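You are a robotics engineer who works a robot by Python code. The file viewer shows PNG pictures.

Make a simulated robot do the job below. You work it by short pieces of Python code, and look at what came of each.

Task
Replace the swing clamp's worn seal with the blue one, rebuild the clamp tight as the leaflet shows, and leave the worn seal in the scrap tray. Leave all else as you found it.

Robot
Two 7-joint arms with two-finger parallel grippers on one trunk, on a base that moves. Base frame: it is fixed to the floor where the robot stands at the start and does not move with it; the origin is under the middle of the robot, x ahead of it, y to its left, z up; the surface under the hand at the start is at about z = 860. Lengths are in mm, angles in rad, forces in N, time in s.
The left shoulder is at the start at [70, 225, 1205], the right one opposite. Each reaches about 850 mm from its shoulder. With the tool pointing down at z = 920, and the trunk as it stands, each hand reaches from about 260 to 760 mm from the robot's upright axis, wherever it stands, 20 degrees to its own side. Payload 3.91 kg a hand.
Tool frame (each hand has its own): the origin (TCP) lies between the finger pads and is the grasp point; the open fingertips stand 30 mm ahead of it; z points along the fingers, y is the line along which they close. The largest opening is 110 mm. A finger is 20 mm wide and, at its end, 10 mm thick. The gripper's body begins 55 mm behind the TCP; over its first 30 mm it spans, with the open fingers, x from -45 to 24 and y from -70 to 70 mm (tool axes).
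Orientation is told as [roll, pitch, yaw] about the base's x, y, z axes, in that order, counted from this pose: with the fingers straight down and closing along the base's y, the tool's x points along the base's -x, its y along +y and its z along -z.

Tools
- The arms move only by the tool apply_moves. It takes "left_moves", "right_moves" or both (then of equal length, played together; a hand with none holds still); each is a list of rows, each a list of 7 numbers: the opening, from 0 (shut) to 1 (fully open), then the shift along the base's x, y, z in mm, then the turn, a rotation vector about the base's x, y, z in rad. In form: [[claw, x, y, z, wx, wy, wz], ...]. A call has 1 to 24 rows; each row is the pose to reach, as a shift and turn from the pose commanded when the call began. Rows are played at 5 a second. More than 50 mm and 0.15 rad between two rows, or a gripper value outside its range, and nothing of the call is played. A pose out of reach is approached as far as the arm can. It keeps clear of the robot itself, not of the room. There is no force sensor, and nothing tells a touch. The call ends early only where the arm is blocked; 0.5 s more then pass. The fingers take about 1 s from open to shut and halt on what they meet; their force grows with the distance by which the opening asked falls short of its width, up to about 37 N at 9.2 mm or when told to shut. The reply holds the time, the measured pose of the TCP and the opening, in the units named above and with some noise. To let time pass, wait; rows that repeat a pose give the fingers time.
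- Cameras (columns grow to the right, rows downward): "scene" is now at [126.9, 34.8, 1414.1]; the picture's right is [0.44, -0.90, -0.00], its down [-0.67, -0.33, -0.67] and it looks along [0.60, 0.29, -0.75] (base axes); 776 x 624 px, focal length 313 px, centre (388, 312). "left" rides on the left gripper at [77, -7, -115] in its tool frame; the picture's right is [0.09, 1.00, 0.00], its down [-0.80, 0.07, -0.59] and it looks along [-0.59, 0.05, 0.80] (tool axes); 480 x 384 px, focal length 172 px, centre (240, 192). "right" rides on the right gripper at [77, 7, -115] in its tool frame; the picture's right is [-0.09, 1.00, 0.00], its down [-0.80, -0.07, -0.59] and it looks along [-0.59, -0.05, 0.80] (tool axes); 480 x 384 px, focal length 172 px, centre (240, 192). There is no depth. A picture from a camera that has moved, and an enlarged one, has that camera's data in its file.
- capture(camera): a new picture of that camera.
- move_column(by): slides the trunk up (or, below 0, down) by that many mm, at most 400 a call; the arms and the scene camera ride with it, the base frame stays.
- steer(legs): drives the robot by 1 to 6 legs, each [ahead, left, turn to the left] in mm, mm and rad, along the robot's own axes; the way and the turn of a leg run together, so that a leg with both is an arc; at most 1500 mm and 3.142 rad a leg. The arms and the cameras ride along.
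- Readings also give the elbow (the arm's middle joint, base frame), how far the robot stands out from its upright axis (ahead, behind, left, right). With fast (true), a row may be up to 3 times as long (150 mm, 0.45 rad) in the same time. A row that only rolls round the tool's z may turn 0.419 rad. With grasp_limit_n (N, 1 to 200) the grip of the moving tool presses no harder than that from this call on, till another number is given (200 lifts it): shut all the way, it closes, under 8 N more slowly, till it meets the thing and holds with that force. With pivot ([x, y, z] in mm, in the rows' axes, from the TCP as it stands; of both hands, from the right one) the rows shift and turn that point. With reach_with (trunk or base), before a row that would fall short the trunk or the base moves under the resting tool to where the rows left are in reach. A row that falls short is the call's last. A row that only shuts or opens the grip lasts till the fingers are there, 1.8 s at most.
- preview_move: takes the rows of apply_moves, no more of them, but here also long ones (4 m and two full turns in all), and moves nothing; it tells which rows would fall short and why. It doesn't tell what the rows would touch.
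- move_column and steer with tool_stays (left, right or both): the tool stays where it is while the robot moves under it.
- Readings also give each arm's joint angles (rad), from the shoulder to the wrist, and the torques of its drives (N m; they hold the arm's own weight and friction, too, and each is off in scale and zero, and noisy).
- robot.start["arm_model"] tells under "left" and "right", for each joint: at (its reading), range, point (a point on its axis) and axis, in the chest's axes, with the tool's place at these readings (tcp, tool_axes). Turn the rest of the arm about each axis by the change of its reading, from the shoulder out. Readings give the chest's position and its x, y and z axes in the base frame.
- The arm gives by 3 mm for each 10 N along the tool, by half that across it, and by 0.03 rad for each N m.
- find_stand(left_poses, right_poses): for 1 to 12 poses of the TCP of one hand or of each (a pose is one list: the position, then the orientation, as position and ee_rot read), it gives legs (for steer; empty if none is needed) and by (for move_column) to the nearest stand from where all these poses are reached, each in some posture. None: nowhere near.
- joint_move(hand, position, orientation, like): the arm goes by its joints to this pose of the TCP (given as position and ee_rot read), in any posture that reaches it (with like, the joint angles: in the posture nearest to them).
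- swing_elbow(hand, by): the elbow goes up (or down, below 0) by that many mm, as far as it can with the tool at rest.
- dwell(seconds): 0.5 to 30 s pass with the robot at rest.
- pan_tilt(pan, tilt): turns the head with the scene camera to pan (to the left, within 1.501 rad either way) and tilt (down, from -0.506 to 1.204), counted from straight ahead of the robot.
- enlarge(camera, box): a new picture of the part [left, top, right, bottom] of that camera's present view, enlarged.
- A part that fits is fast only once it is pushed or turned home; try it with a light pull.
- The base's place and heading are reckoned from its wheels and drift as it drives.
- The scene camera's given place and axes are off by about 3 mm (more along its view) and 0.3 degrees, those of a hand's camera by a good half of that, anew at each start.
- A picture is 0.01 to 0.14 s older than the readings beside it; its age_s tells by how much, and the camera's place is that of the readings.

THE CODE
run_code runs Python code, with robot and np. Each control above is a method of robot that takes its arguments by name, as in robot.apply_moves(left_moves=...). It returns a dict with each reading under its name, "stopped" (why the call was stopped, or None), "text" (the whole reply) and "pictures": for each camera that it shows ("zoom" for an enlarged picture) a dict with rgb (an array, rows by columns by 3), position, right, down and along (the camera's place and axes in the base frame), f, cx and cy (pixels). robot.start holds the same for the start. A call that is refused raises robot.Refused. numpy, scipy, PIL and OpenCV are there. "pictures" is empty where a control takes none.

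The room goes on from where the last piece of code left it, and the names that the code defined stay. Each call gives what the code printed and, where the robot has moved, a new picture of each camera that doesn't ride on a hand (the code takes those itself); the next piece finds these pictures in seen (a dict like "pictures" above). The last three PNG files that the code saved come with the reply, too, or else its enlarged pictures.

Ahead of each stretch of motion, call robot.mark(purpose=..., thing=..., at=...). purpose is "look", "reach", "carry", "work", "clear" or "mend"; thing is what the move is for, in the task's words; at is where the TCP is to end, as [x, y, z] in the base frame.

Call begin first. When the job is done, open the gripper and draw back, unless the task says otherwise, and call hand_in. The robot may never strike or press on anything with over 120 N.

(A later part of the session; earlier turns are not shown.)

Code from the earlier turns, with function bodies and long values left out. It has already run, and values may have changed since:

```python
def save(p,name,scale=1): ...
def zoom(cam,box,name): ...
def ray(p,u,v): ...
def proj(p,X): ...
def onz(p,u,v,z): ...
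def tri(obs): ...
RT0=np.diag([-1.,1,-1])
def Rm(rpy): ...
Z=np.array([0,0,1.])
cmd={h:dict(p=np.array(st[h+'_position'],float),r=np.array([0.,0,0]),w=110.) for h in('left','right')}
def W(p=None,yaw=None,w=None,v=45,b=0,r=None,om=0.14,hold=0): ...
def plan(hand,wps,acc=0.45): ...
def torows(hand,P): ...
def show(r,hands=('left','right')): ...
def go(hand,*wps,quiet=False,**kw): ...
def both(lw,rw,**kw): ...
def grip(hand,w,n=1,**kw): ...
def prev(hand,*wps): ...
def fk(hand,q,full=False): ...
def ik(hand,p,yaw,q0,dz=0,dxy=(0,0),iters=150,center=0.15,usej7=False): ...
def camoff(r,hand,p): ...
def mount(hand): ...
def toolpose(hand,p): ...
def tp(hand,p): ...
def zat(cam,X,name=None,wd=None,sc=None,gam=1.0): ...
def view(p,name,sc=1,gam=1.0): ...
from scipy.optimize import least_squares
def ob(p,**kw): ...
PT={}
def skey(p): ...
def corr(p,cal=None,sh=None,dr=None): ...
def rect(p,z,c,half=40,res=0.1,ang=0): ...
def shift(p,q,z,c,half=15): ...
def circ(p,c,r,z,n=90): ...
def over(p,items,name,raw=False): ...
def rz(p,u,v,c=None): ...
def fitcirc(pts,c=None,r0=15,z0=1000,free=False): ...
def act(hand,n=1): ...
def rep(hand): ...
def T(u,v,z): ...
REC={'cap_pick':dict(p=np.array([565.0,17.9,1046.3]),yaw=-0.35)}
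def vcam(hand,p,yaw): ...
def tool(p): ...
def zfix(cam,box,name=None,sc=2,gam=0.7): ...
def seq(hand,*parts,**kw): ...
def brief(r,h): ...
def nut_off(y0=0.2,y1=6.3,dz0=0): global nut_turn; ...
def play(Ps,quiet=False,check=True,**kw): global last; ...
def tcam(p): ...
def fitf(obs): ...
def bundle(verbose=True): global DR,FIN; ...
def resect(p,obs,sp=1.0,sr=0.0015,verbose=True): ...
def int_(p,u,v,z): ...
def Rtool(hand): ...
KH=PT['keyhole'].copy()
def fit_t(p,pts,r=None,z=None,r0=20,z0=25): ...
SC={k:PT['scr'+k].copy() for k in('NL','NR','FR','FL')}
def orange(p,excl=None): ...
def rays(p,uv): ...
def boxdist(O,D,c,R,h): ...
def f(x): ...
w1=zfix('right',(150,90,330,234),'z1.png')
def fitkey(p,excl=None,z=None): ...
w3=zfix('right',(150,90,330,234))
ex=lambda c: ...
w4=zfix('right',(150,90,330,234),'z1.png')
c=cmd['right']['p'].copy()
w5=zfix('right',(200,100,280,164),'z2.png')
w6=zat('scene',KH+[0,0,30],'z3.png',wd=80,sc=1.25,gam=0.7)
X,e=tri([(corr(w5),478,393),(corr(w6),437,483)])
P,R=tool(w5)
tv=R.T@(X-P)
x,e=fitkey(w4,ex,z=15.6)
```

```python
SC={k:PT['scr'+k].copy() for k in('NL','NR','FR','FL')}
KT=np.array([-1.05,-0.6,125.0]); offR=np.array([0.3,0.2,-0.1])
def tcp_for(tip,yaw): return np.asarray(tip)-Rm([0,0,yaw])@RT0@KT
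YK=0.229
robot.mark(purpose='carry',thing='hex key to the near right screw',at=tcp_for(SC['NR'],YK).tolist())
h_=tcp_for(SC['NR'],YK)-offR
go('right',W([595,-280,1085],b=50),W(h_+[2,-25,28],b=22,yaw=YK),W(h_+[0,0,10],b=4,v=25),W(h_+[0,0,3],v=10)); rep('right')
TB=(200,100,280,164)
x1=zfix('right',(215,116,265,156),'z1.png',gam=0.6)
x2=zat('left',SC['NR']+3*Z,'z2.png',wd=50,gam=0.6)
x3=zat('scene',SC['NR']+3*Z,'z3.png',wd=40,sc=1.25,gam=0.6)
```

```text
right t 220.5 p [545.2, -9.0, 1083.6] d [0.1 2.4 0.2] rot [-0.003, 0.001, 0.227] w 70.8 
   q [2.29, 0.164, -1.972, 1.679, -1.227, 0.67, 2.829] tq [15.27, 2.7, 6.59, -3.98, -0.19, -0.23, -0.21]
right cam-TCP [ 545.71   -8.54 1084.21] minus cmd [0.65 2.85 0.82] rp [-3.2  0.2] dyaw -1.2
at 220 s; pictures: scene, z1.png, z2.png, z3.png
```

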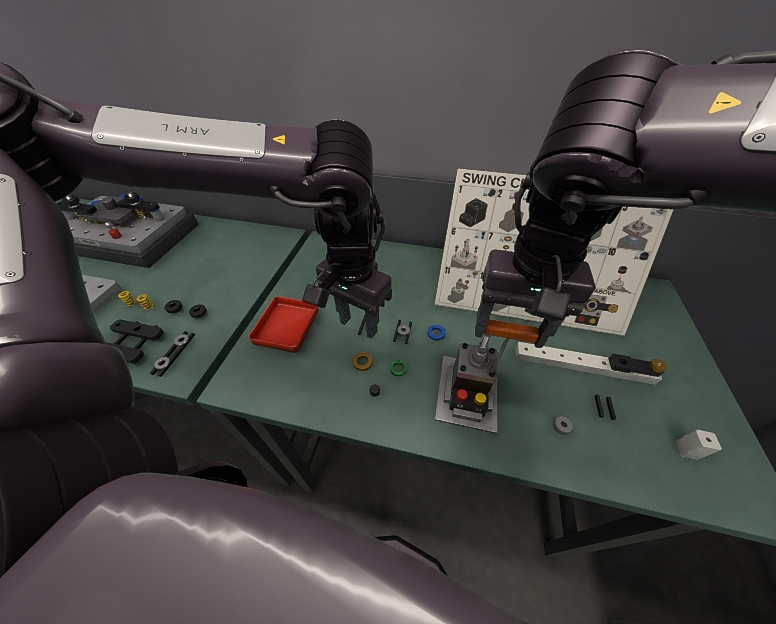

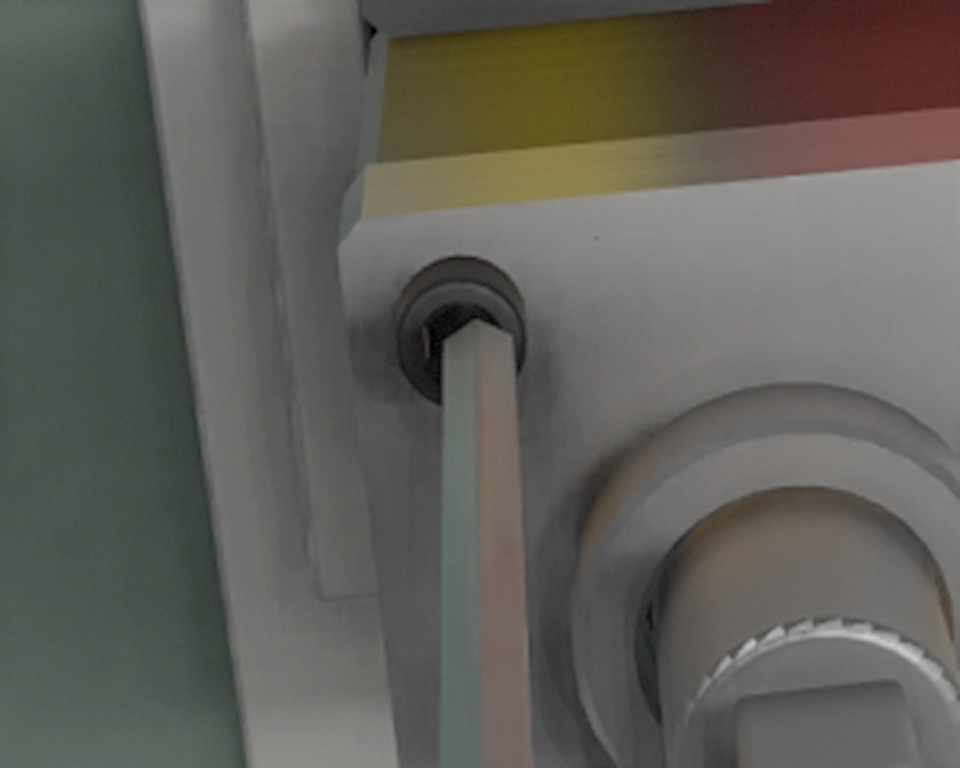

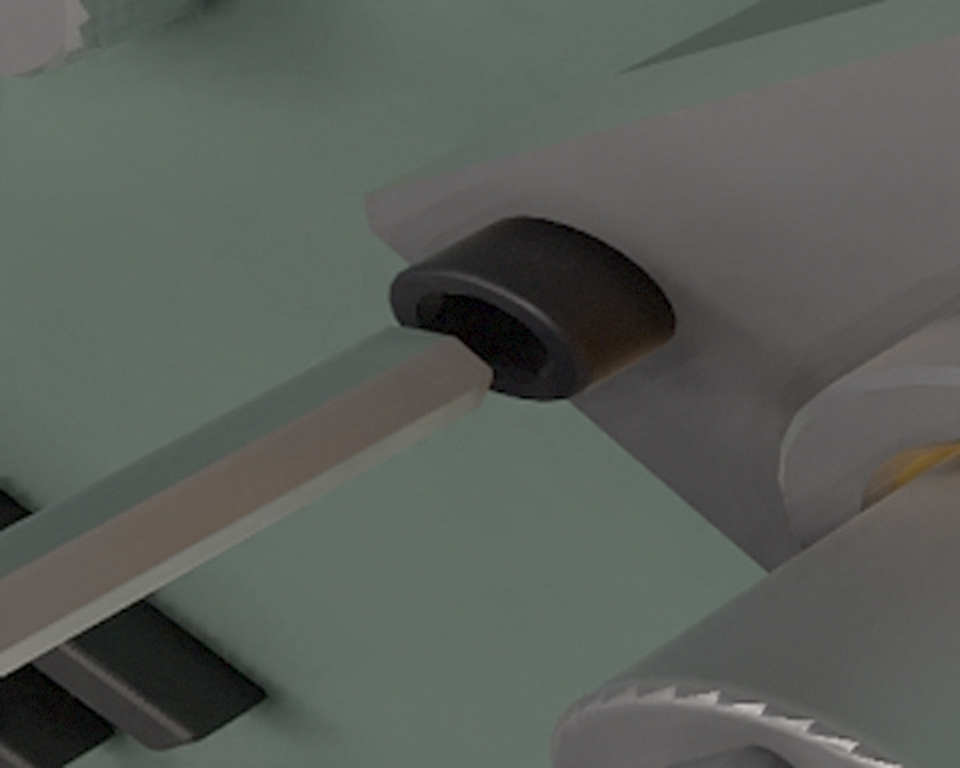

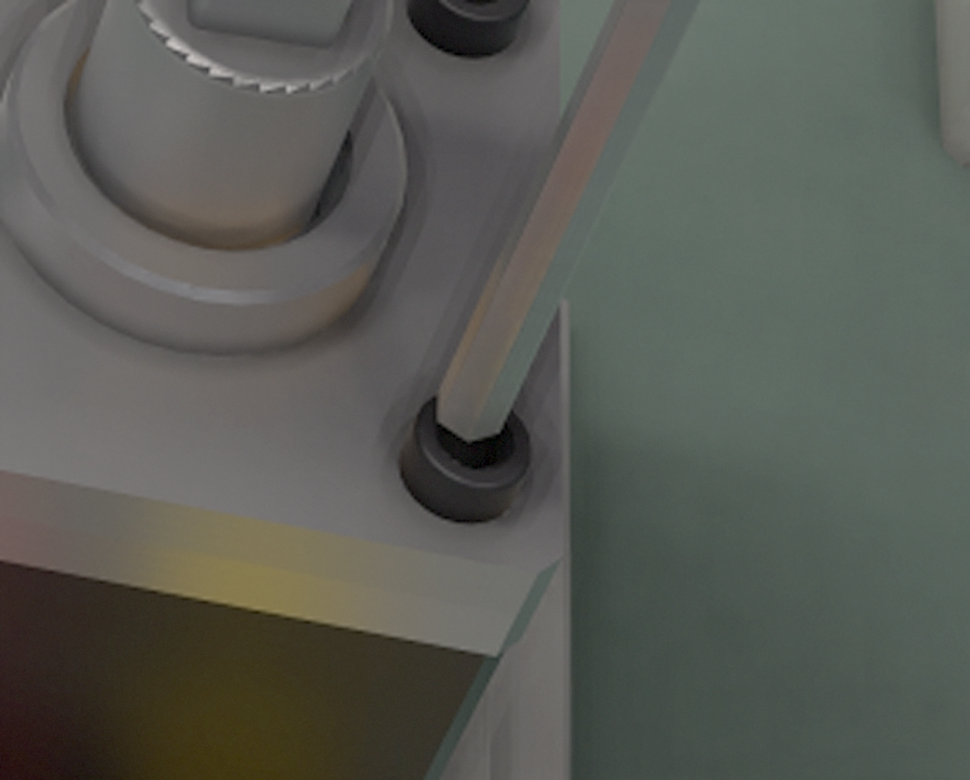

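```python
def anchor(p,X,u,v):
    q=corr(p); o,d=ray(q,u,v); e=(X-o)-d*((X-o)@d); q['position']=o+e; return q
def hexv(yaw,k,r=2.83): return r*np.array([np.cos(yaw+np.pi+k*np.pi/3),np.sin(yaw+np.pi+k*np.pi/3),0])
def tipfit(S,views,yaw):
    qs=[(anchor(p,S,*s),vs) for p,s,vs in views]
    def f(x): return np.concatenate([(proj(q,S+x[:3]+hexv(yaw+x[3],k,x[4]))-uv)/q['f']*np.linalg.norm(S-q['position']) for q,vs in qs for k,uv in vs.items()]+[[x[3]*2,(x[4]-2.83)]])
    s=least_squares(f,[0,0,2,0,2.83]); return s.x,np.abs(s.fun).max()
x,e=tipfit(SC['NR'],[(x1,(461,343),{0:(477,319),1:(444,339),-1:(513,336)}),(x2,(484,334),{0:(397,326),-1:(456,337),-2:(493,373)}),(x3,(472,441),{0:(470,442),-1:(438,424),1:(501,432)})],YK); print(x,e)
print(int_(x1,477,319,125),int_(x1,444,339,125),int_(x1,513,336,125))
```

```text
[-0.24  1.22  3.58 -0.01  2.74] 0.413867569903325
[  1.72  -0.57 125.  ] [  0.49  -3.08 125.  ] [  0.27   1.93 125.  ]
at 220 s; pictures: none, as the robot has not moved
```

```python
robot.mark(purpose='work',thing='near right cover screw',at=tcp_for(SC['NR']-3*Z,YK).tolist())
c=cmd['right']['p']+[0.24,-1.22,0]
go('right',W(c+[0,0,-1.5],v=3),W(c+[0,0,-6.6],v=3)); rep('right')
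def look3(S,pre='z'):
    return (zfix('right',(215,116,265,156),pre+'1.png',gam=0.6),zat('left',S+3*Z,pre+'2.png',wd=50,gam=0.6),zat('scene',S+3*Z,pre+'3.png',wd=40,sc=1.25,gam=0.6))
y1,y2,y3=look3(SC['NR'])
```

```text
right t 221.3 p [545.0, -10.5, 1078.9] d [-0.3  2.1  2.1] rot [-0.005, -0.007, 0.228] w 70.8 
   q [2.281, 0.171, -1.974, 1.689, -1.222, 0.651, 2.834] tq [11.89, 0.79, 4.98, -3.37, 0.02, -0.01, -0.22]
right cam-TCP [ 545.69  -10.91 1079.33] minus cmd [0.39 1.7  2.54] rp [-4.2 -6.5] dyaw -1.6
at 221 s; pictures: scene, z1.png, z2.png, z3.png
```

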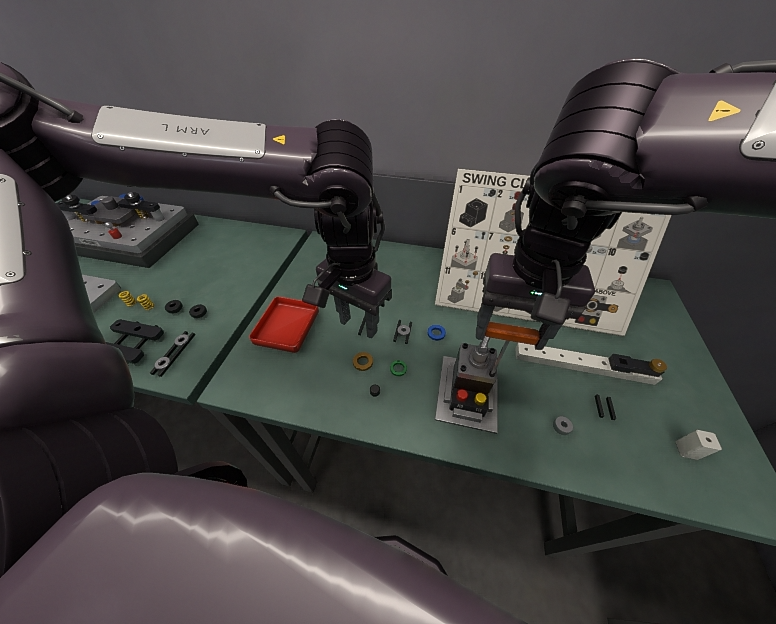

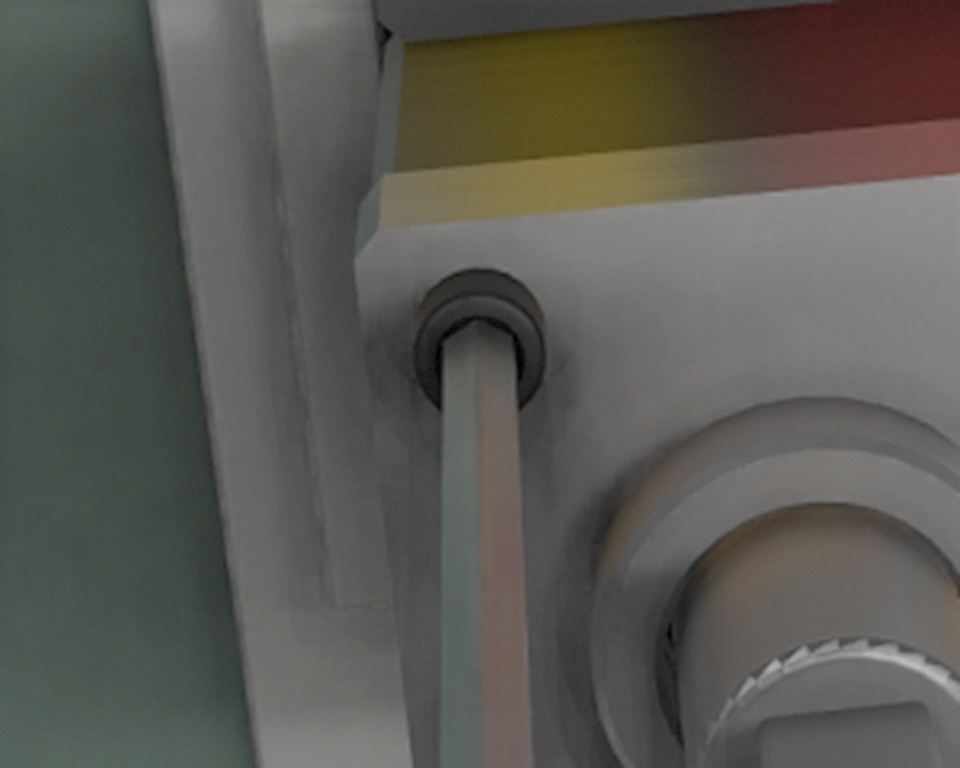

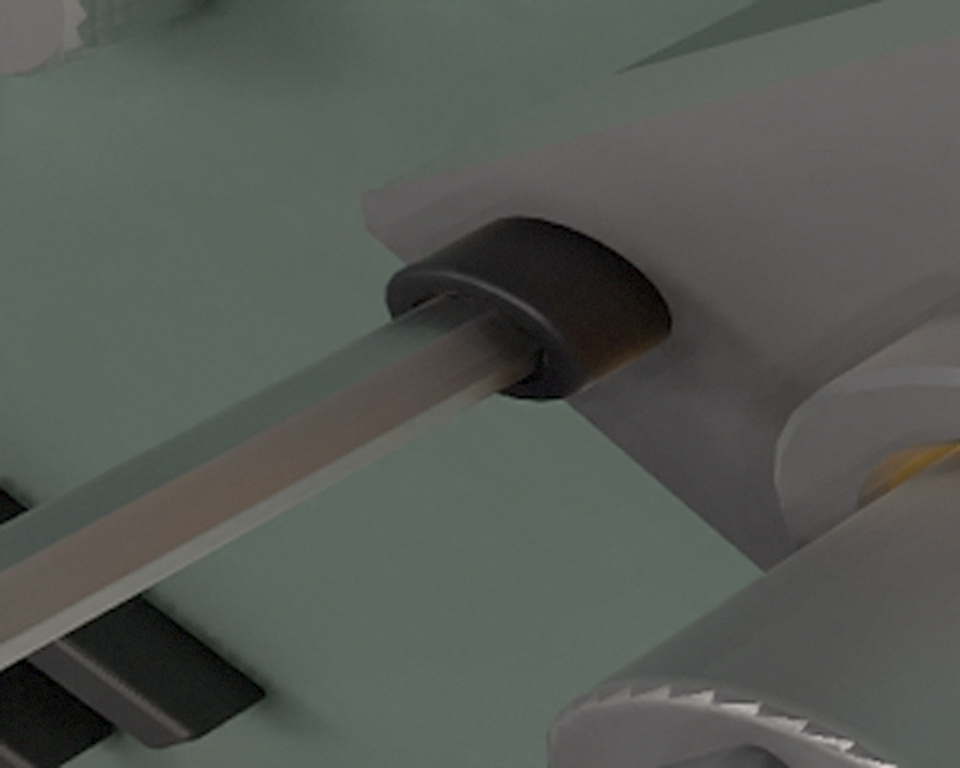

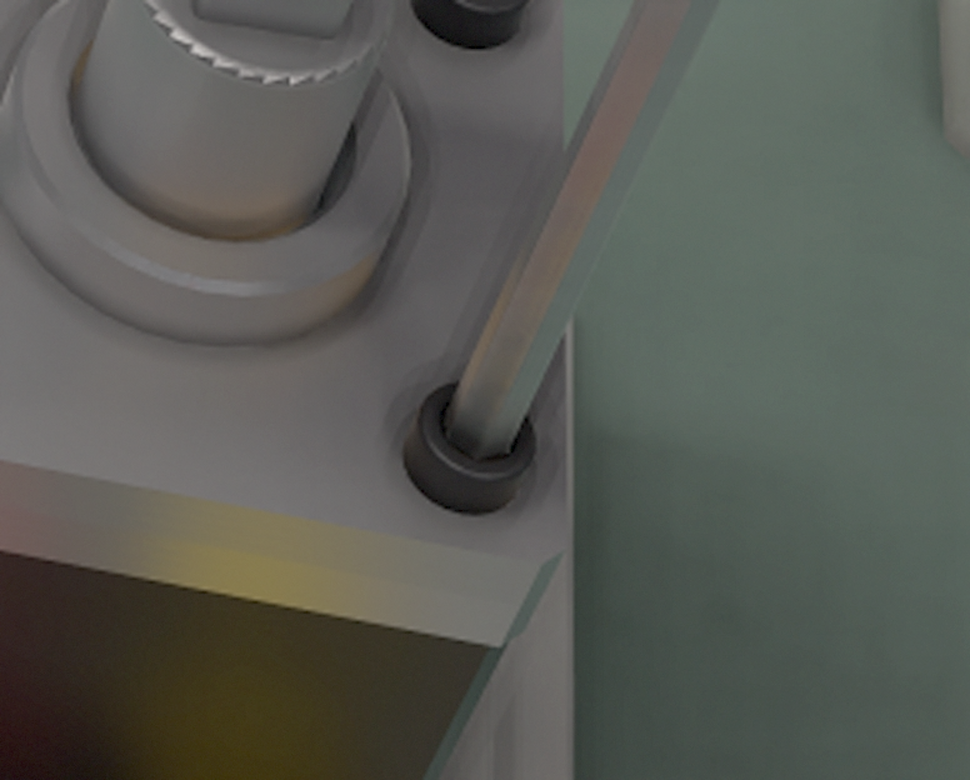

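```python
def tip_cmd(): return cmd['right']['p']+Rtool('right')@KT
def turn_rows(y1,dz=0,step=0.4,dxy=(0,0),ease=True):
    y0=cmd['right']['r'][2]; t0=tip_cmd(); L=abs(y1-y0)
    if ease and L>1.5*step:
        n=int(np.ceil(L/step+1)); w=np.ones(n); w[0]=w[-1]=0.5; s=np.cumsum(w)/w.sum()
    else:
        n=max(1,int(np.ceil(L/step))); s=np.arange(1,n+1)/n
    return np.array([np.r_[tcp_for(t0+k*np.array([dxy[0],dxy[1],dz]),y0+k*(y1-y0)),0,0,y0+k*(y1-y0),0] for k in s])
def kst(r):
    y=cmd['right']['r'][2]; dy=(r['right_ee_rot'][2]-y+np.pi)%(2*np.pi)-np.pi
    print('t',r['t'],'yaw',round(y,2),'d',(np.array(r['right_position'])-cmd['right']['p']).round(1),'rp',r['right_ee_rot'][:2],'dyaw',round(dy,3),'w',r['right_gripper_width'],'tq',r['right_joint torques'],'j7',r['right_joint angles'][6]); return dy
for y in (0.33,0.48):
    r=play({'right':turn_rows(y,step=0.05)},quiet=True); kst(r)
y1,y2,y3=look3(SC['NR'])
```

```text
t 222.5 yaw 0.33 d [0.1 2.1 2.1] rp [-0.003, -0.001] dyaw 0.003 w 70.8 tq [12.32, 0.38, 5.47, -2.83, 0.14, 0.35, -0.25] j7 2.731
t 223.5 yaw 0.48 d [-0.2  2.1  2.1] rp [-0.005, -0.007] dyaw -0.001 w 70.8 tq [12.25, 1.67, 4.83, -3.36, 0.06, -0.25, -0.27] j7 2.602
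at 223 s; pictures: scene, z1.png, z2.png, z3.png
```

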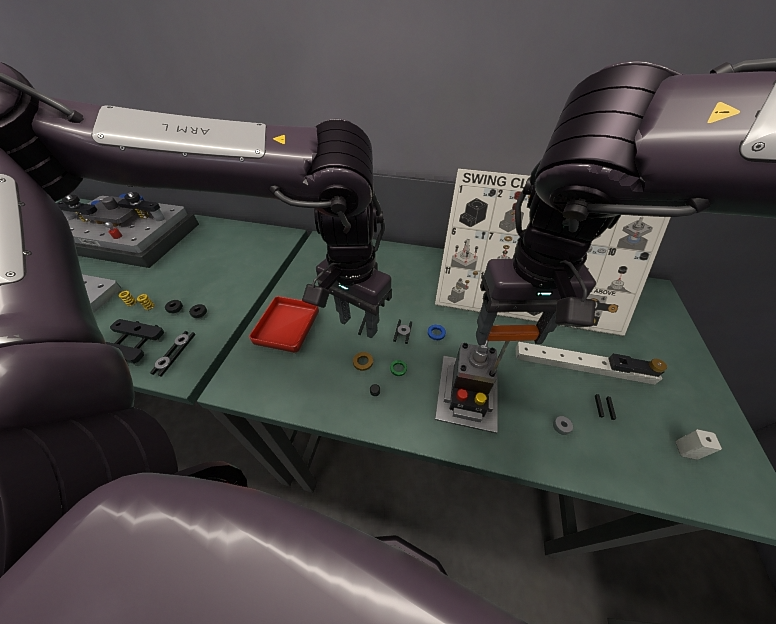

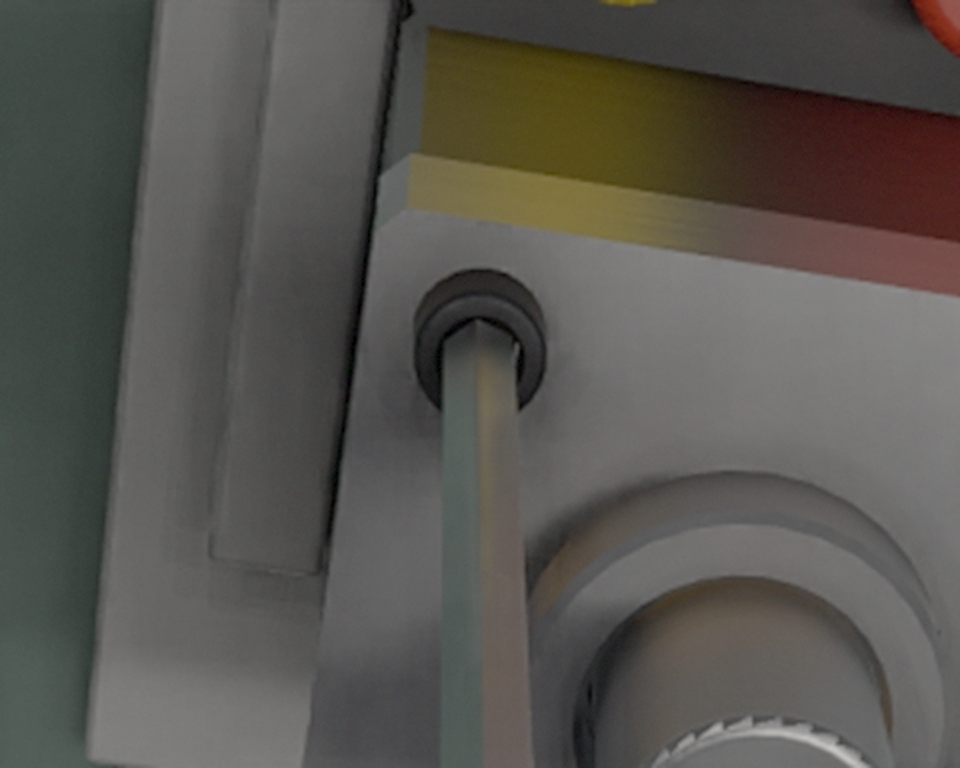

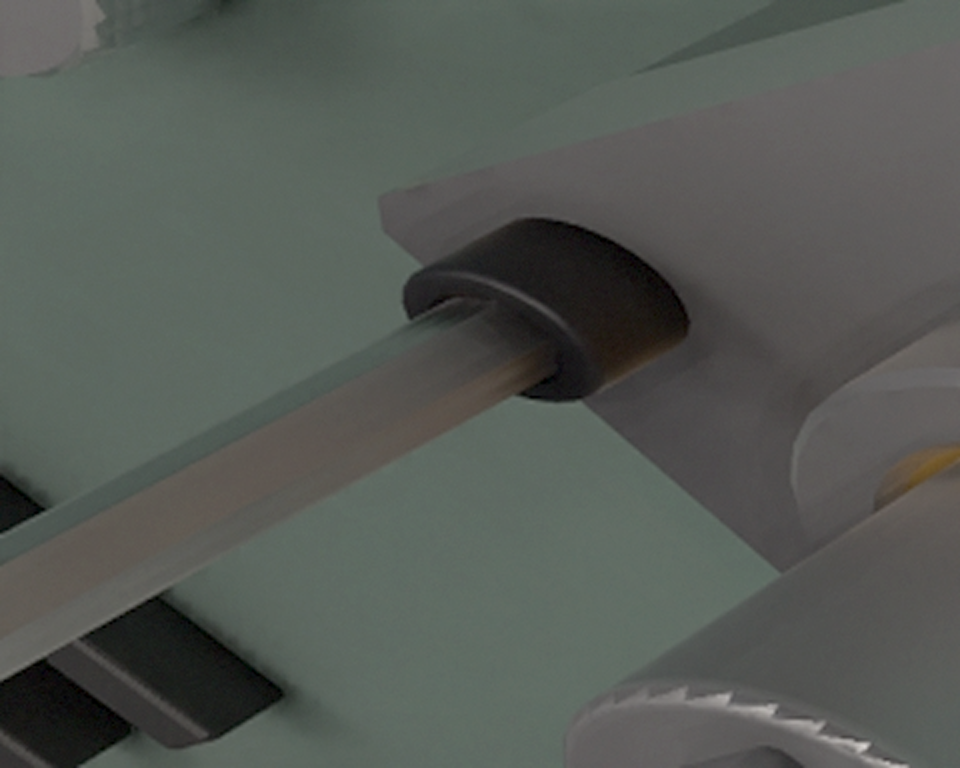

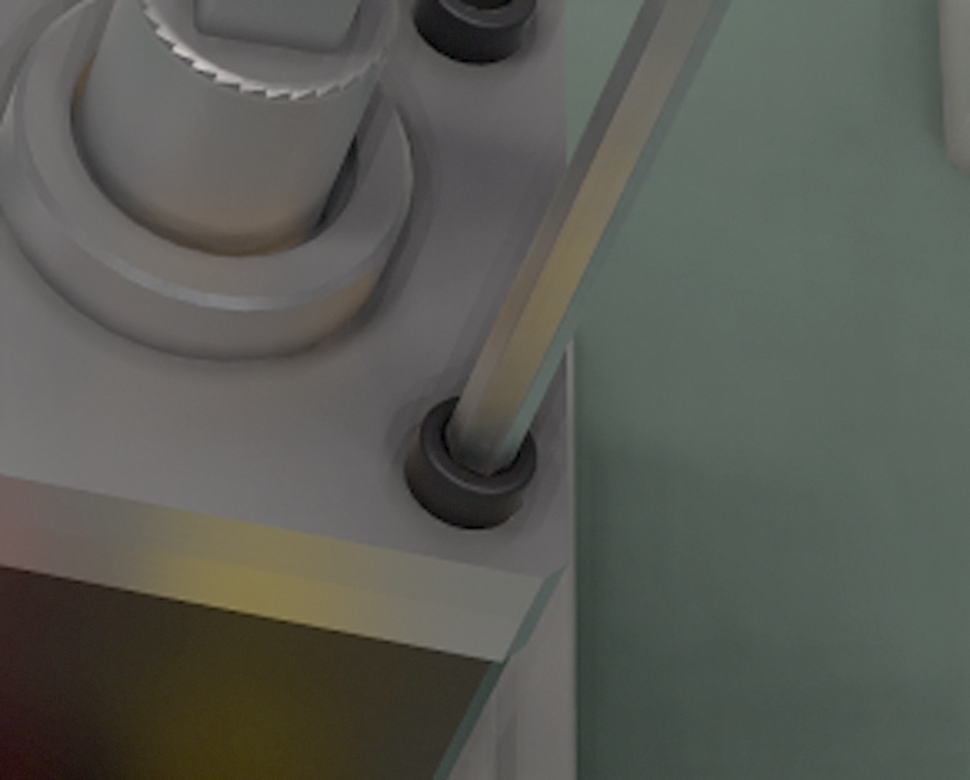

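```python
for y in (0.8,1.1,1.38):
    r=play({'right':turn_rows(y,step=0.08)},quiet=True); kst(r)
y1,y2,y3=look3(SC['NR'])
```

```text
t 224.9 yaw 0.8 d [ 0.2  3.3 -0.1] rp [-0.002, -0.002] dyaw -0.001 w 70.8 tq [14.35, 1.76, 5.78, -4.31, -0.19, 0.48, -0.27] j7 2.313
t 226.2 yaw 1.1 d [-0.3  3.3  0.1] rp [-0.004, -0.005] dyaw 0.0 w 70.8 tq [13.12, 2.1, 5.45, -3.08, -0.2, 0.3, -0.29] j7 2.035
t 227.6 yaw 1.38 d [-0.4  3.7  0.1] rp [-0.005, -0.001] dyaw -0.001 w 70.8 tq [12.58, 2.67, 4.95, -3.99, -0.13, 0.17, -0.3] j7 1.787
at 228 s; pictures: scene, z1.png, z2.png, z3.png
```

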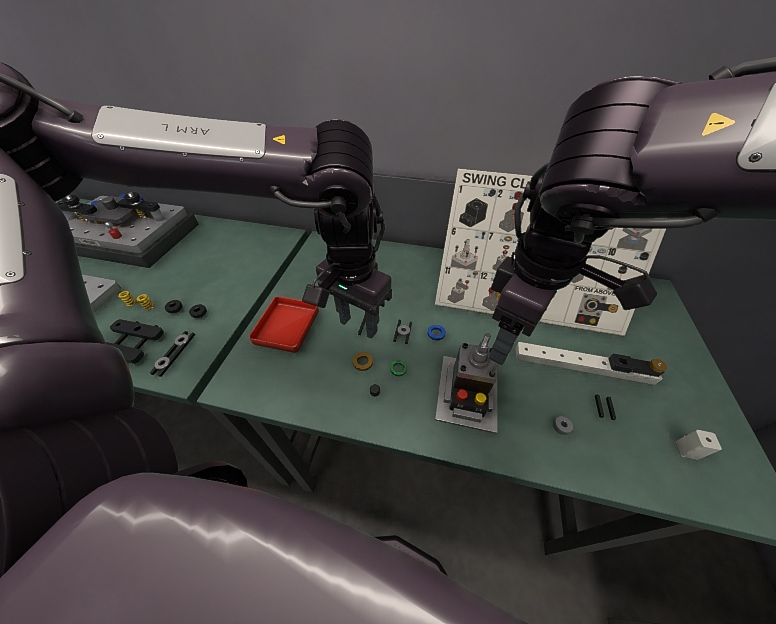

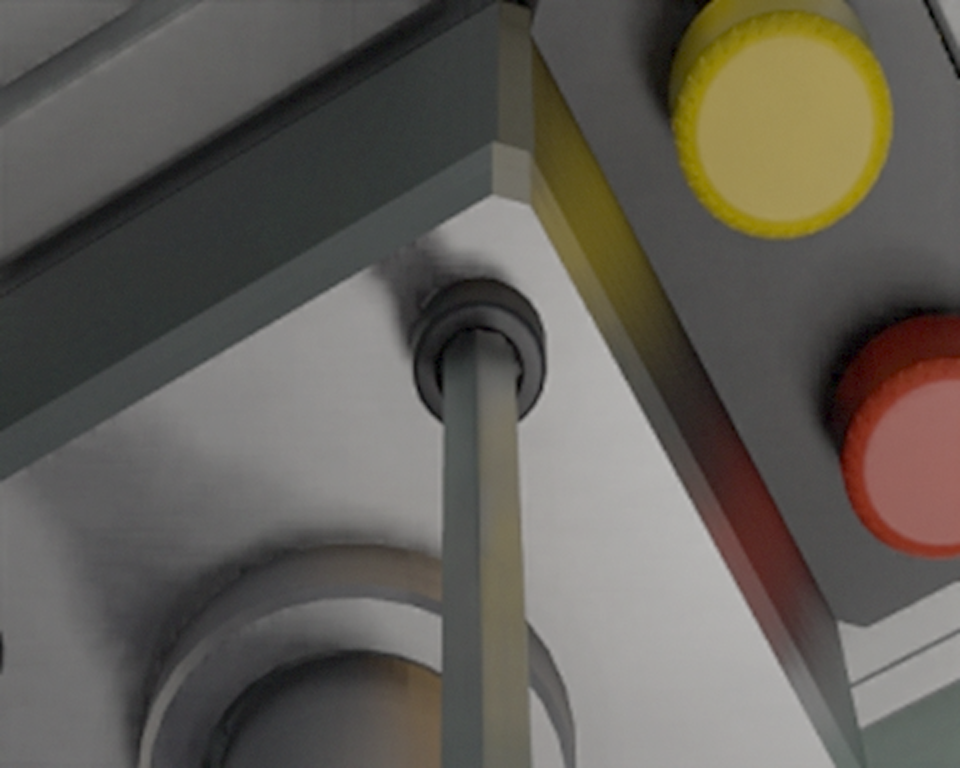

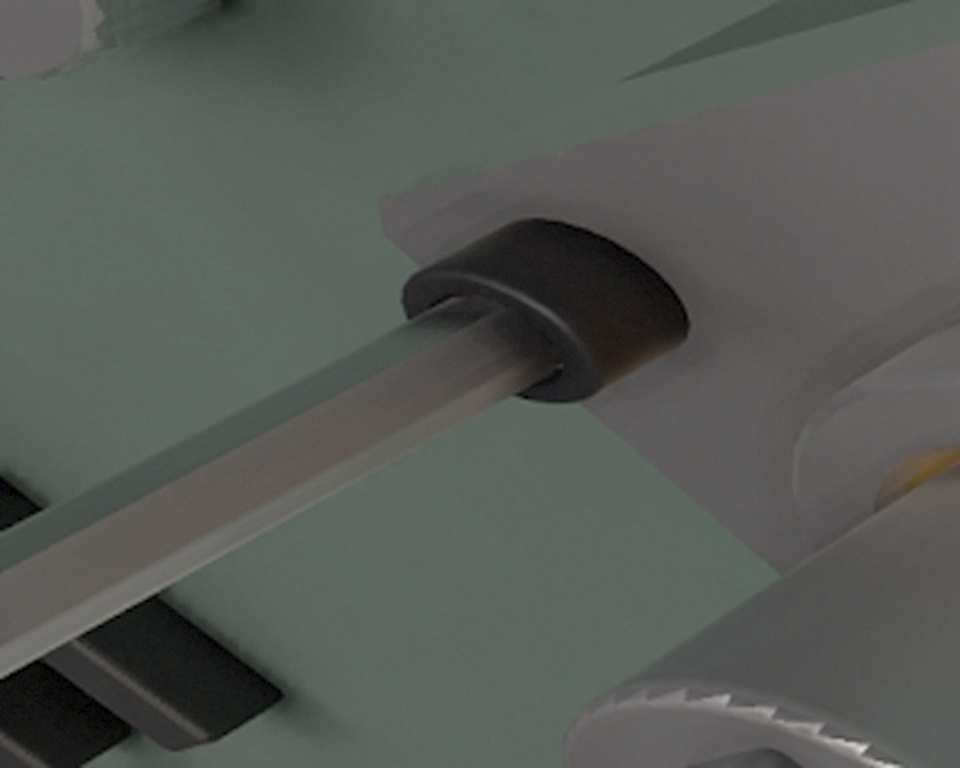

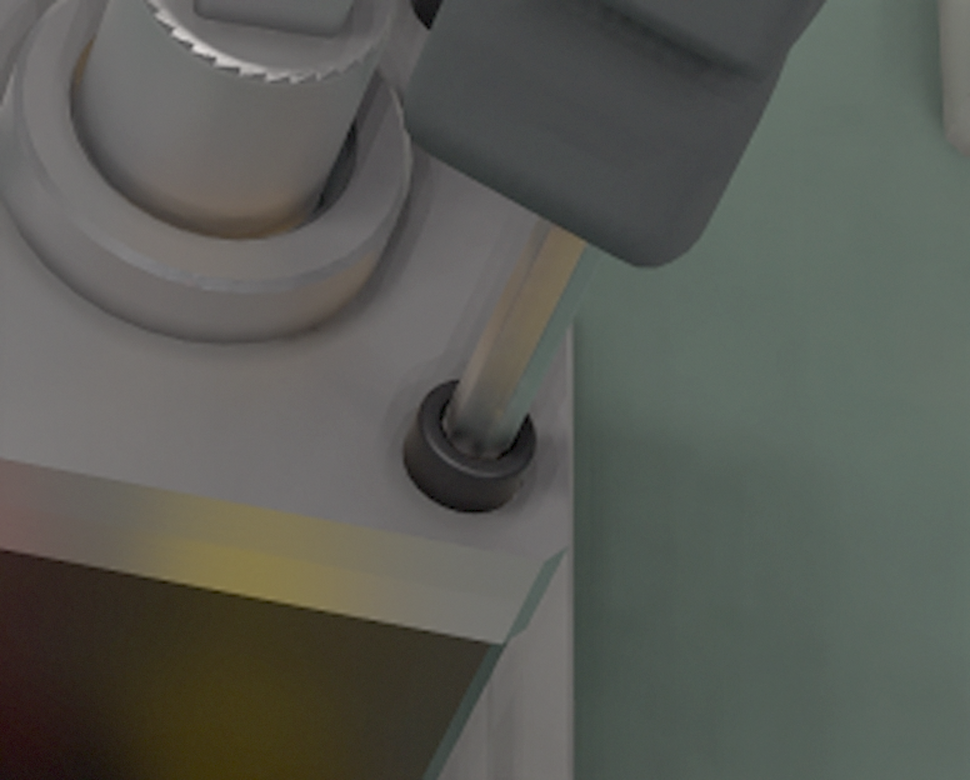

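```python
P=turn_rows(6.40,dz=0.3)
print(robot.preview_move(right_moves=torows('right',P))['text'])
r=play({'right':P},quiet=True); kst(r); print([l for l in r['text'].split('\n') if 'allow' in l])
y1,y2,y3=look3(SC['NR'])
```

```text
every row is in reach
t 230.8 yaw 6.4 d [1.4 1.7 1.1] rp [-0.002, -0.007] dyaw -0.002 w 70.8 tq [11.86, 3.11, 3.07, -4.84, 0.04, 0.46, -0.28] j7 -2.988
["right joints allow a turn about the tool's z of: [6.283, -0.175]"]
at 231 s; pictures: scene, z1.png, z2.png, z3.png
```

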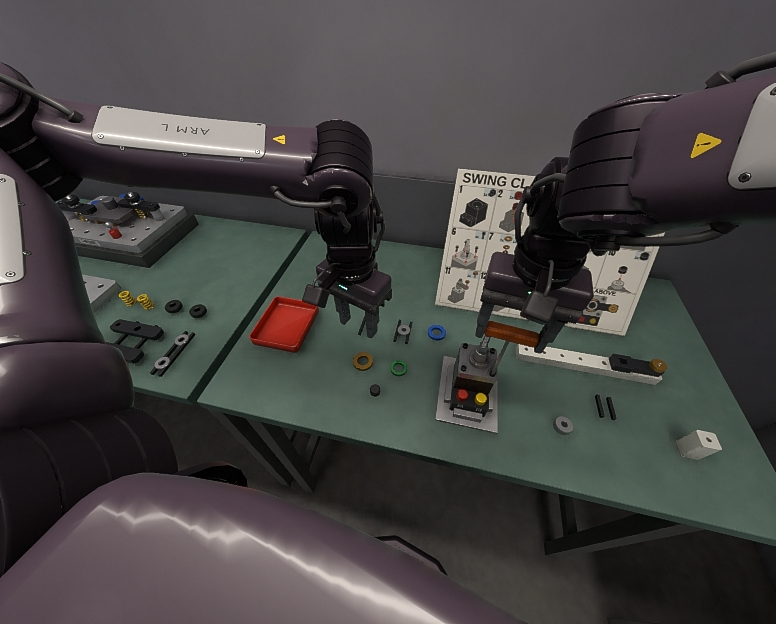

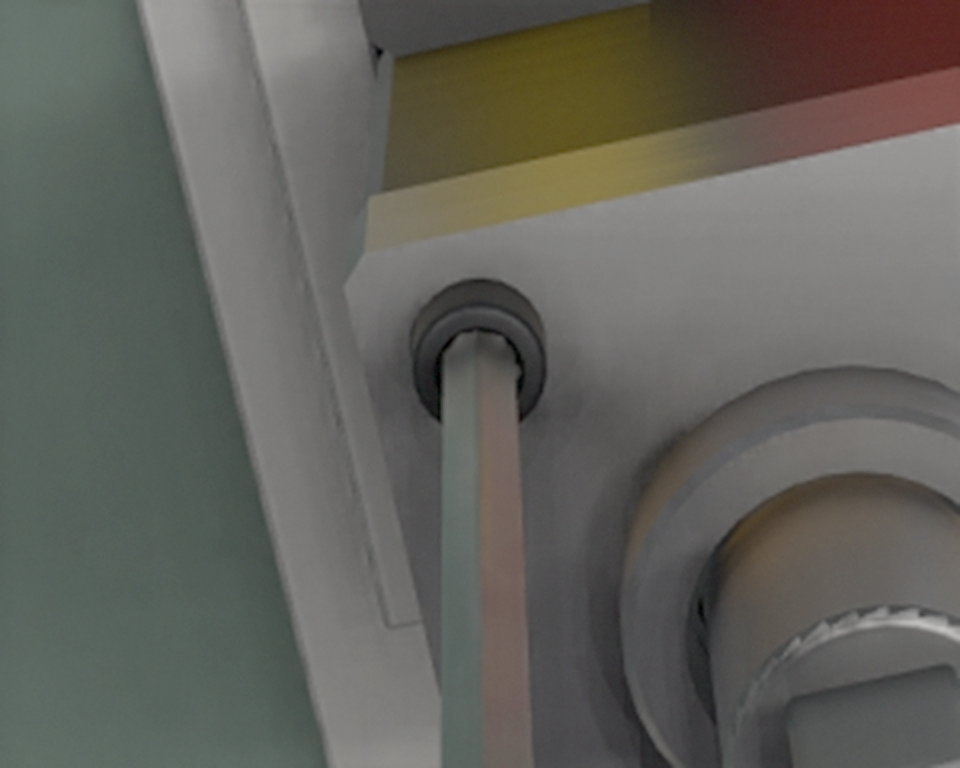

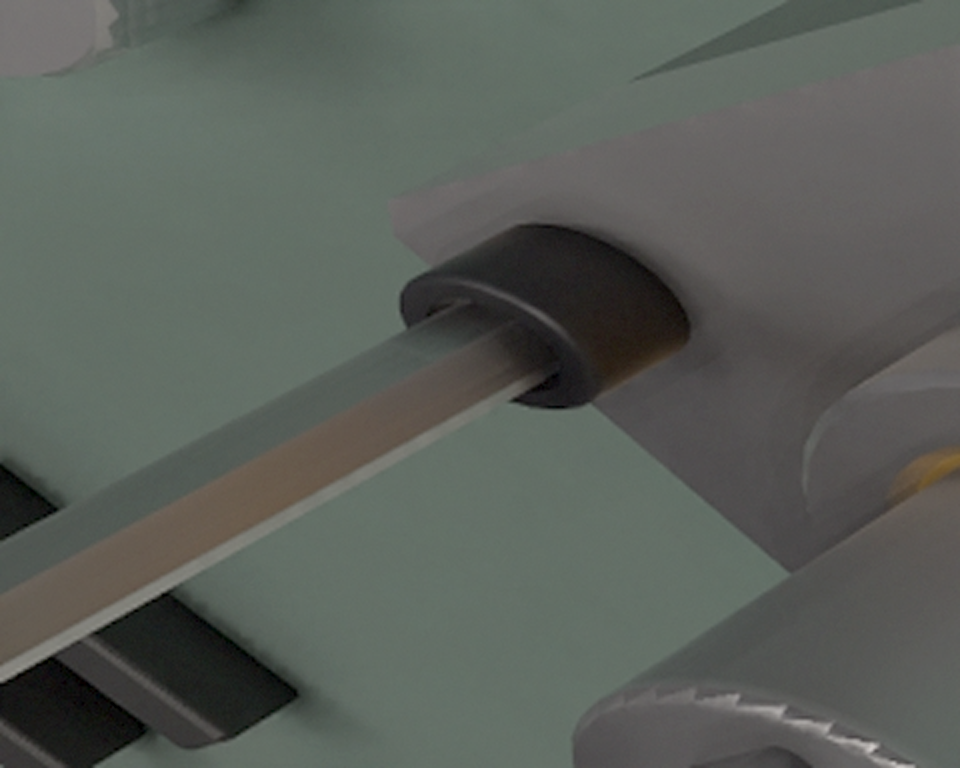

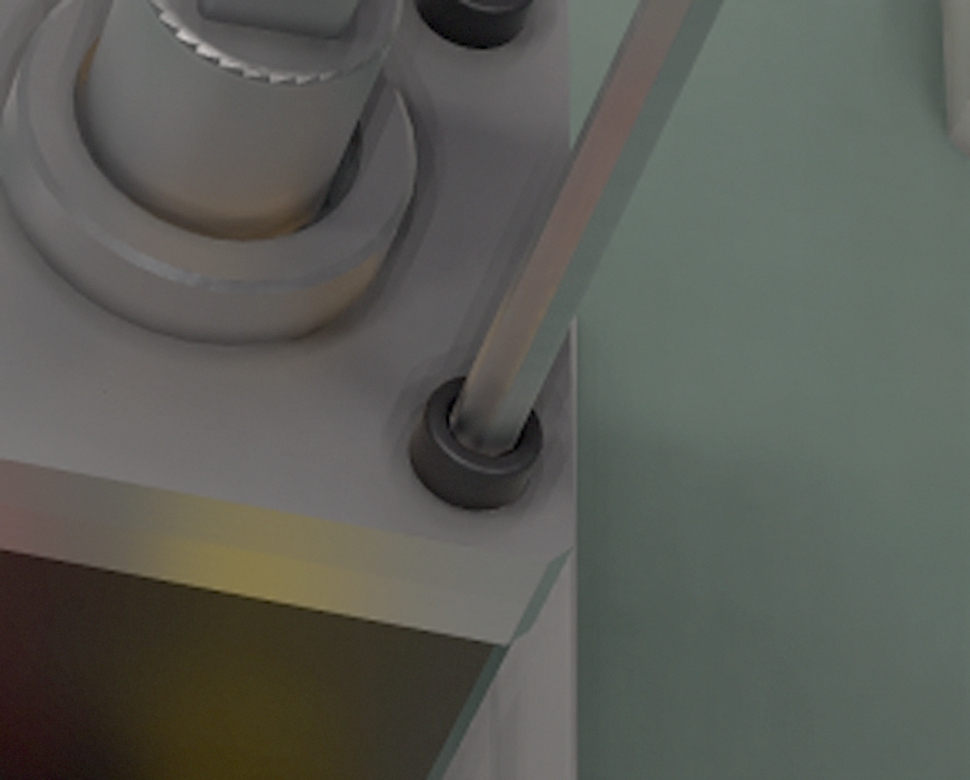

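```python
def lift_rows(dz,n=2,dxy=(0,0)):
    c=cmd['right']; return np.array([np.r_[c['p']+np.array([dxy[0],dxy[1],dz])*(k+1)/n,c['r'],0] for k in range(n)])
def chain(*fs):
    c0=dict(cmd['right']); out=[]
    for f in fs:
        P=f(); out.append(P); s=P[-1]; cmd['right']=dict(p=s[:3].copy(),r=s[3:6].copy(),w=s[6])
    cmd['right']=c0; return np.vstack(out)
P=chain(lambda:lift_rows(6.0),lambda:turn_rows(0.08))
r=play({'right':P},quiet=True); kst(r); print([l for l in r['text'].split('\n') if 'allow' in l],tip_cmd())
y1,y2,y3=look3(SC['NR'])
```

```text
t 235.7 yaw 0.08 d [-0.3  0.6 -1.5] rp [0.0, 0.003] dyaw 0.006 w 70.8 tq [14.63, 2.19, 6.55, -3.82, -0.02, -0.19, -0.26] j7 2.941
["right joints allow a turn about the tool's z of: [0.0, -6.283]"] [546.46 -12.96 958.09]
at 236 s; pictures: scene, z1.png, z2.png, z3.png
```

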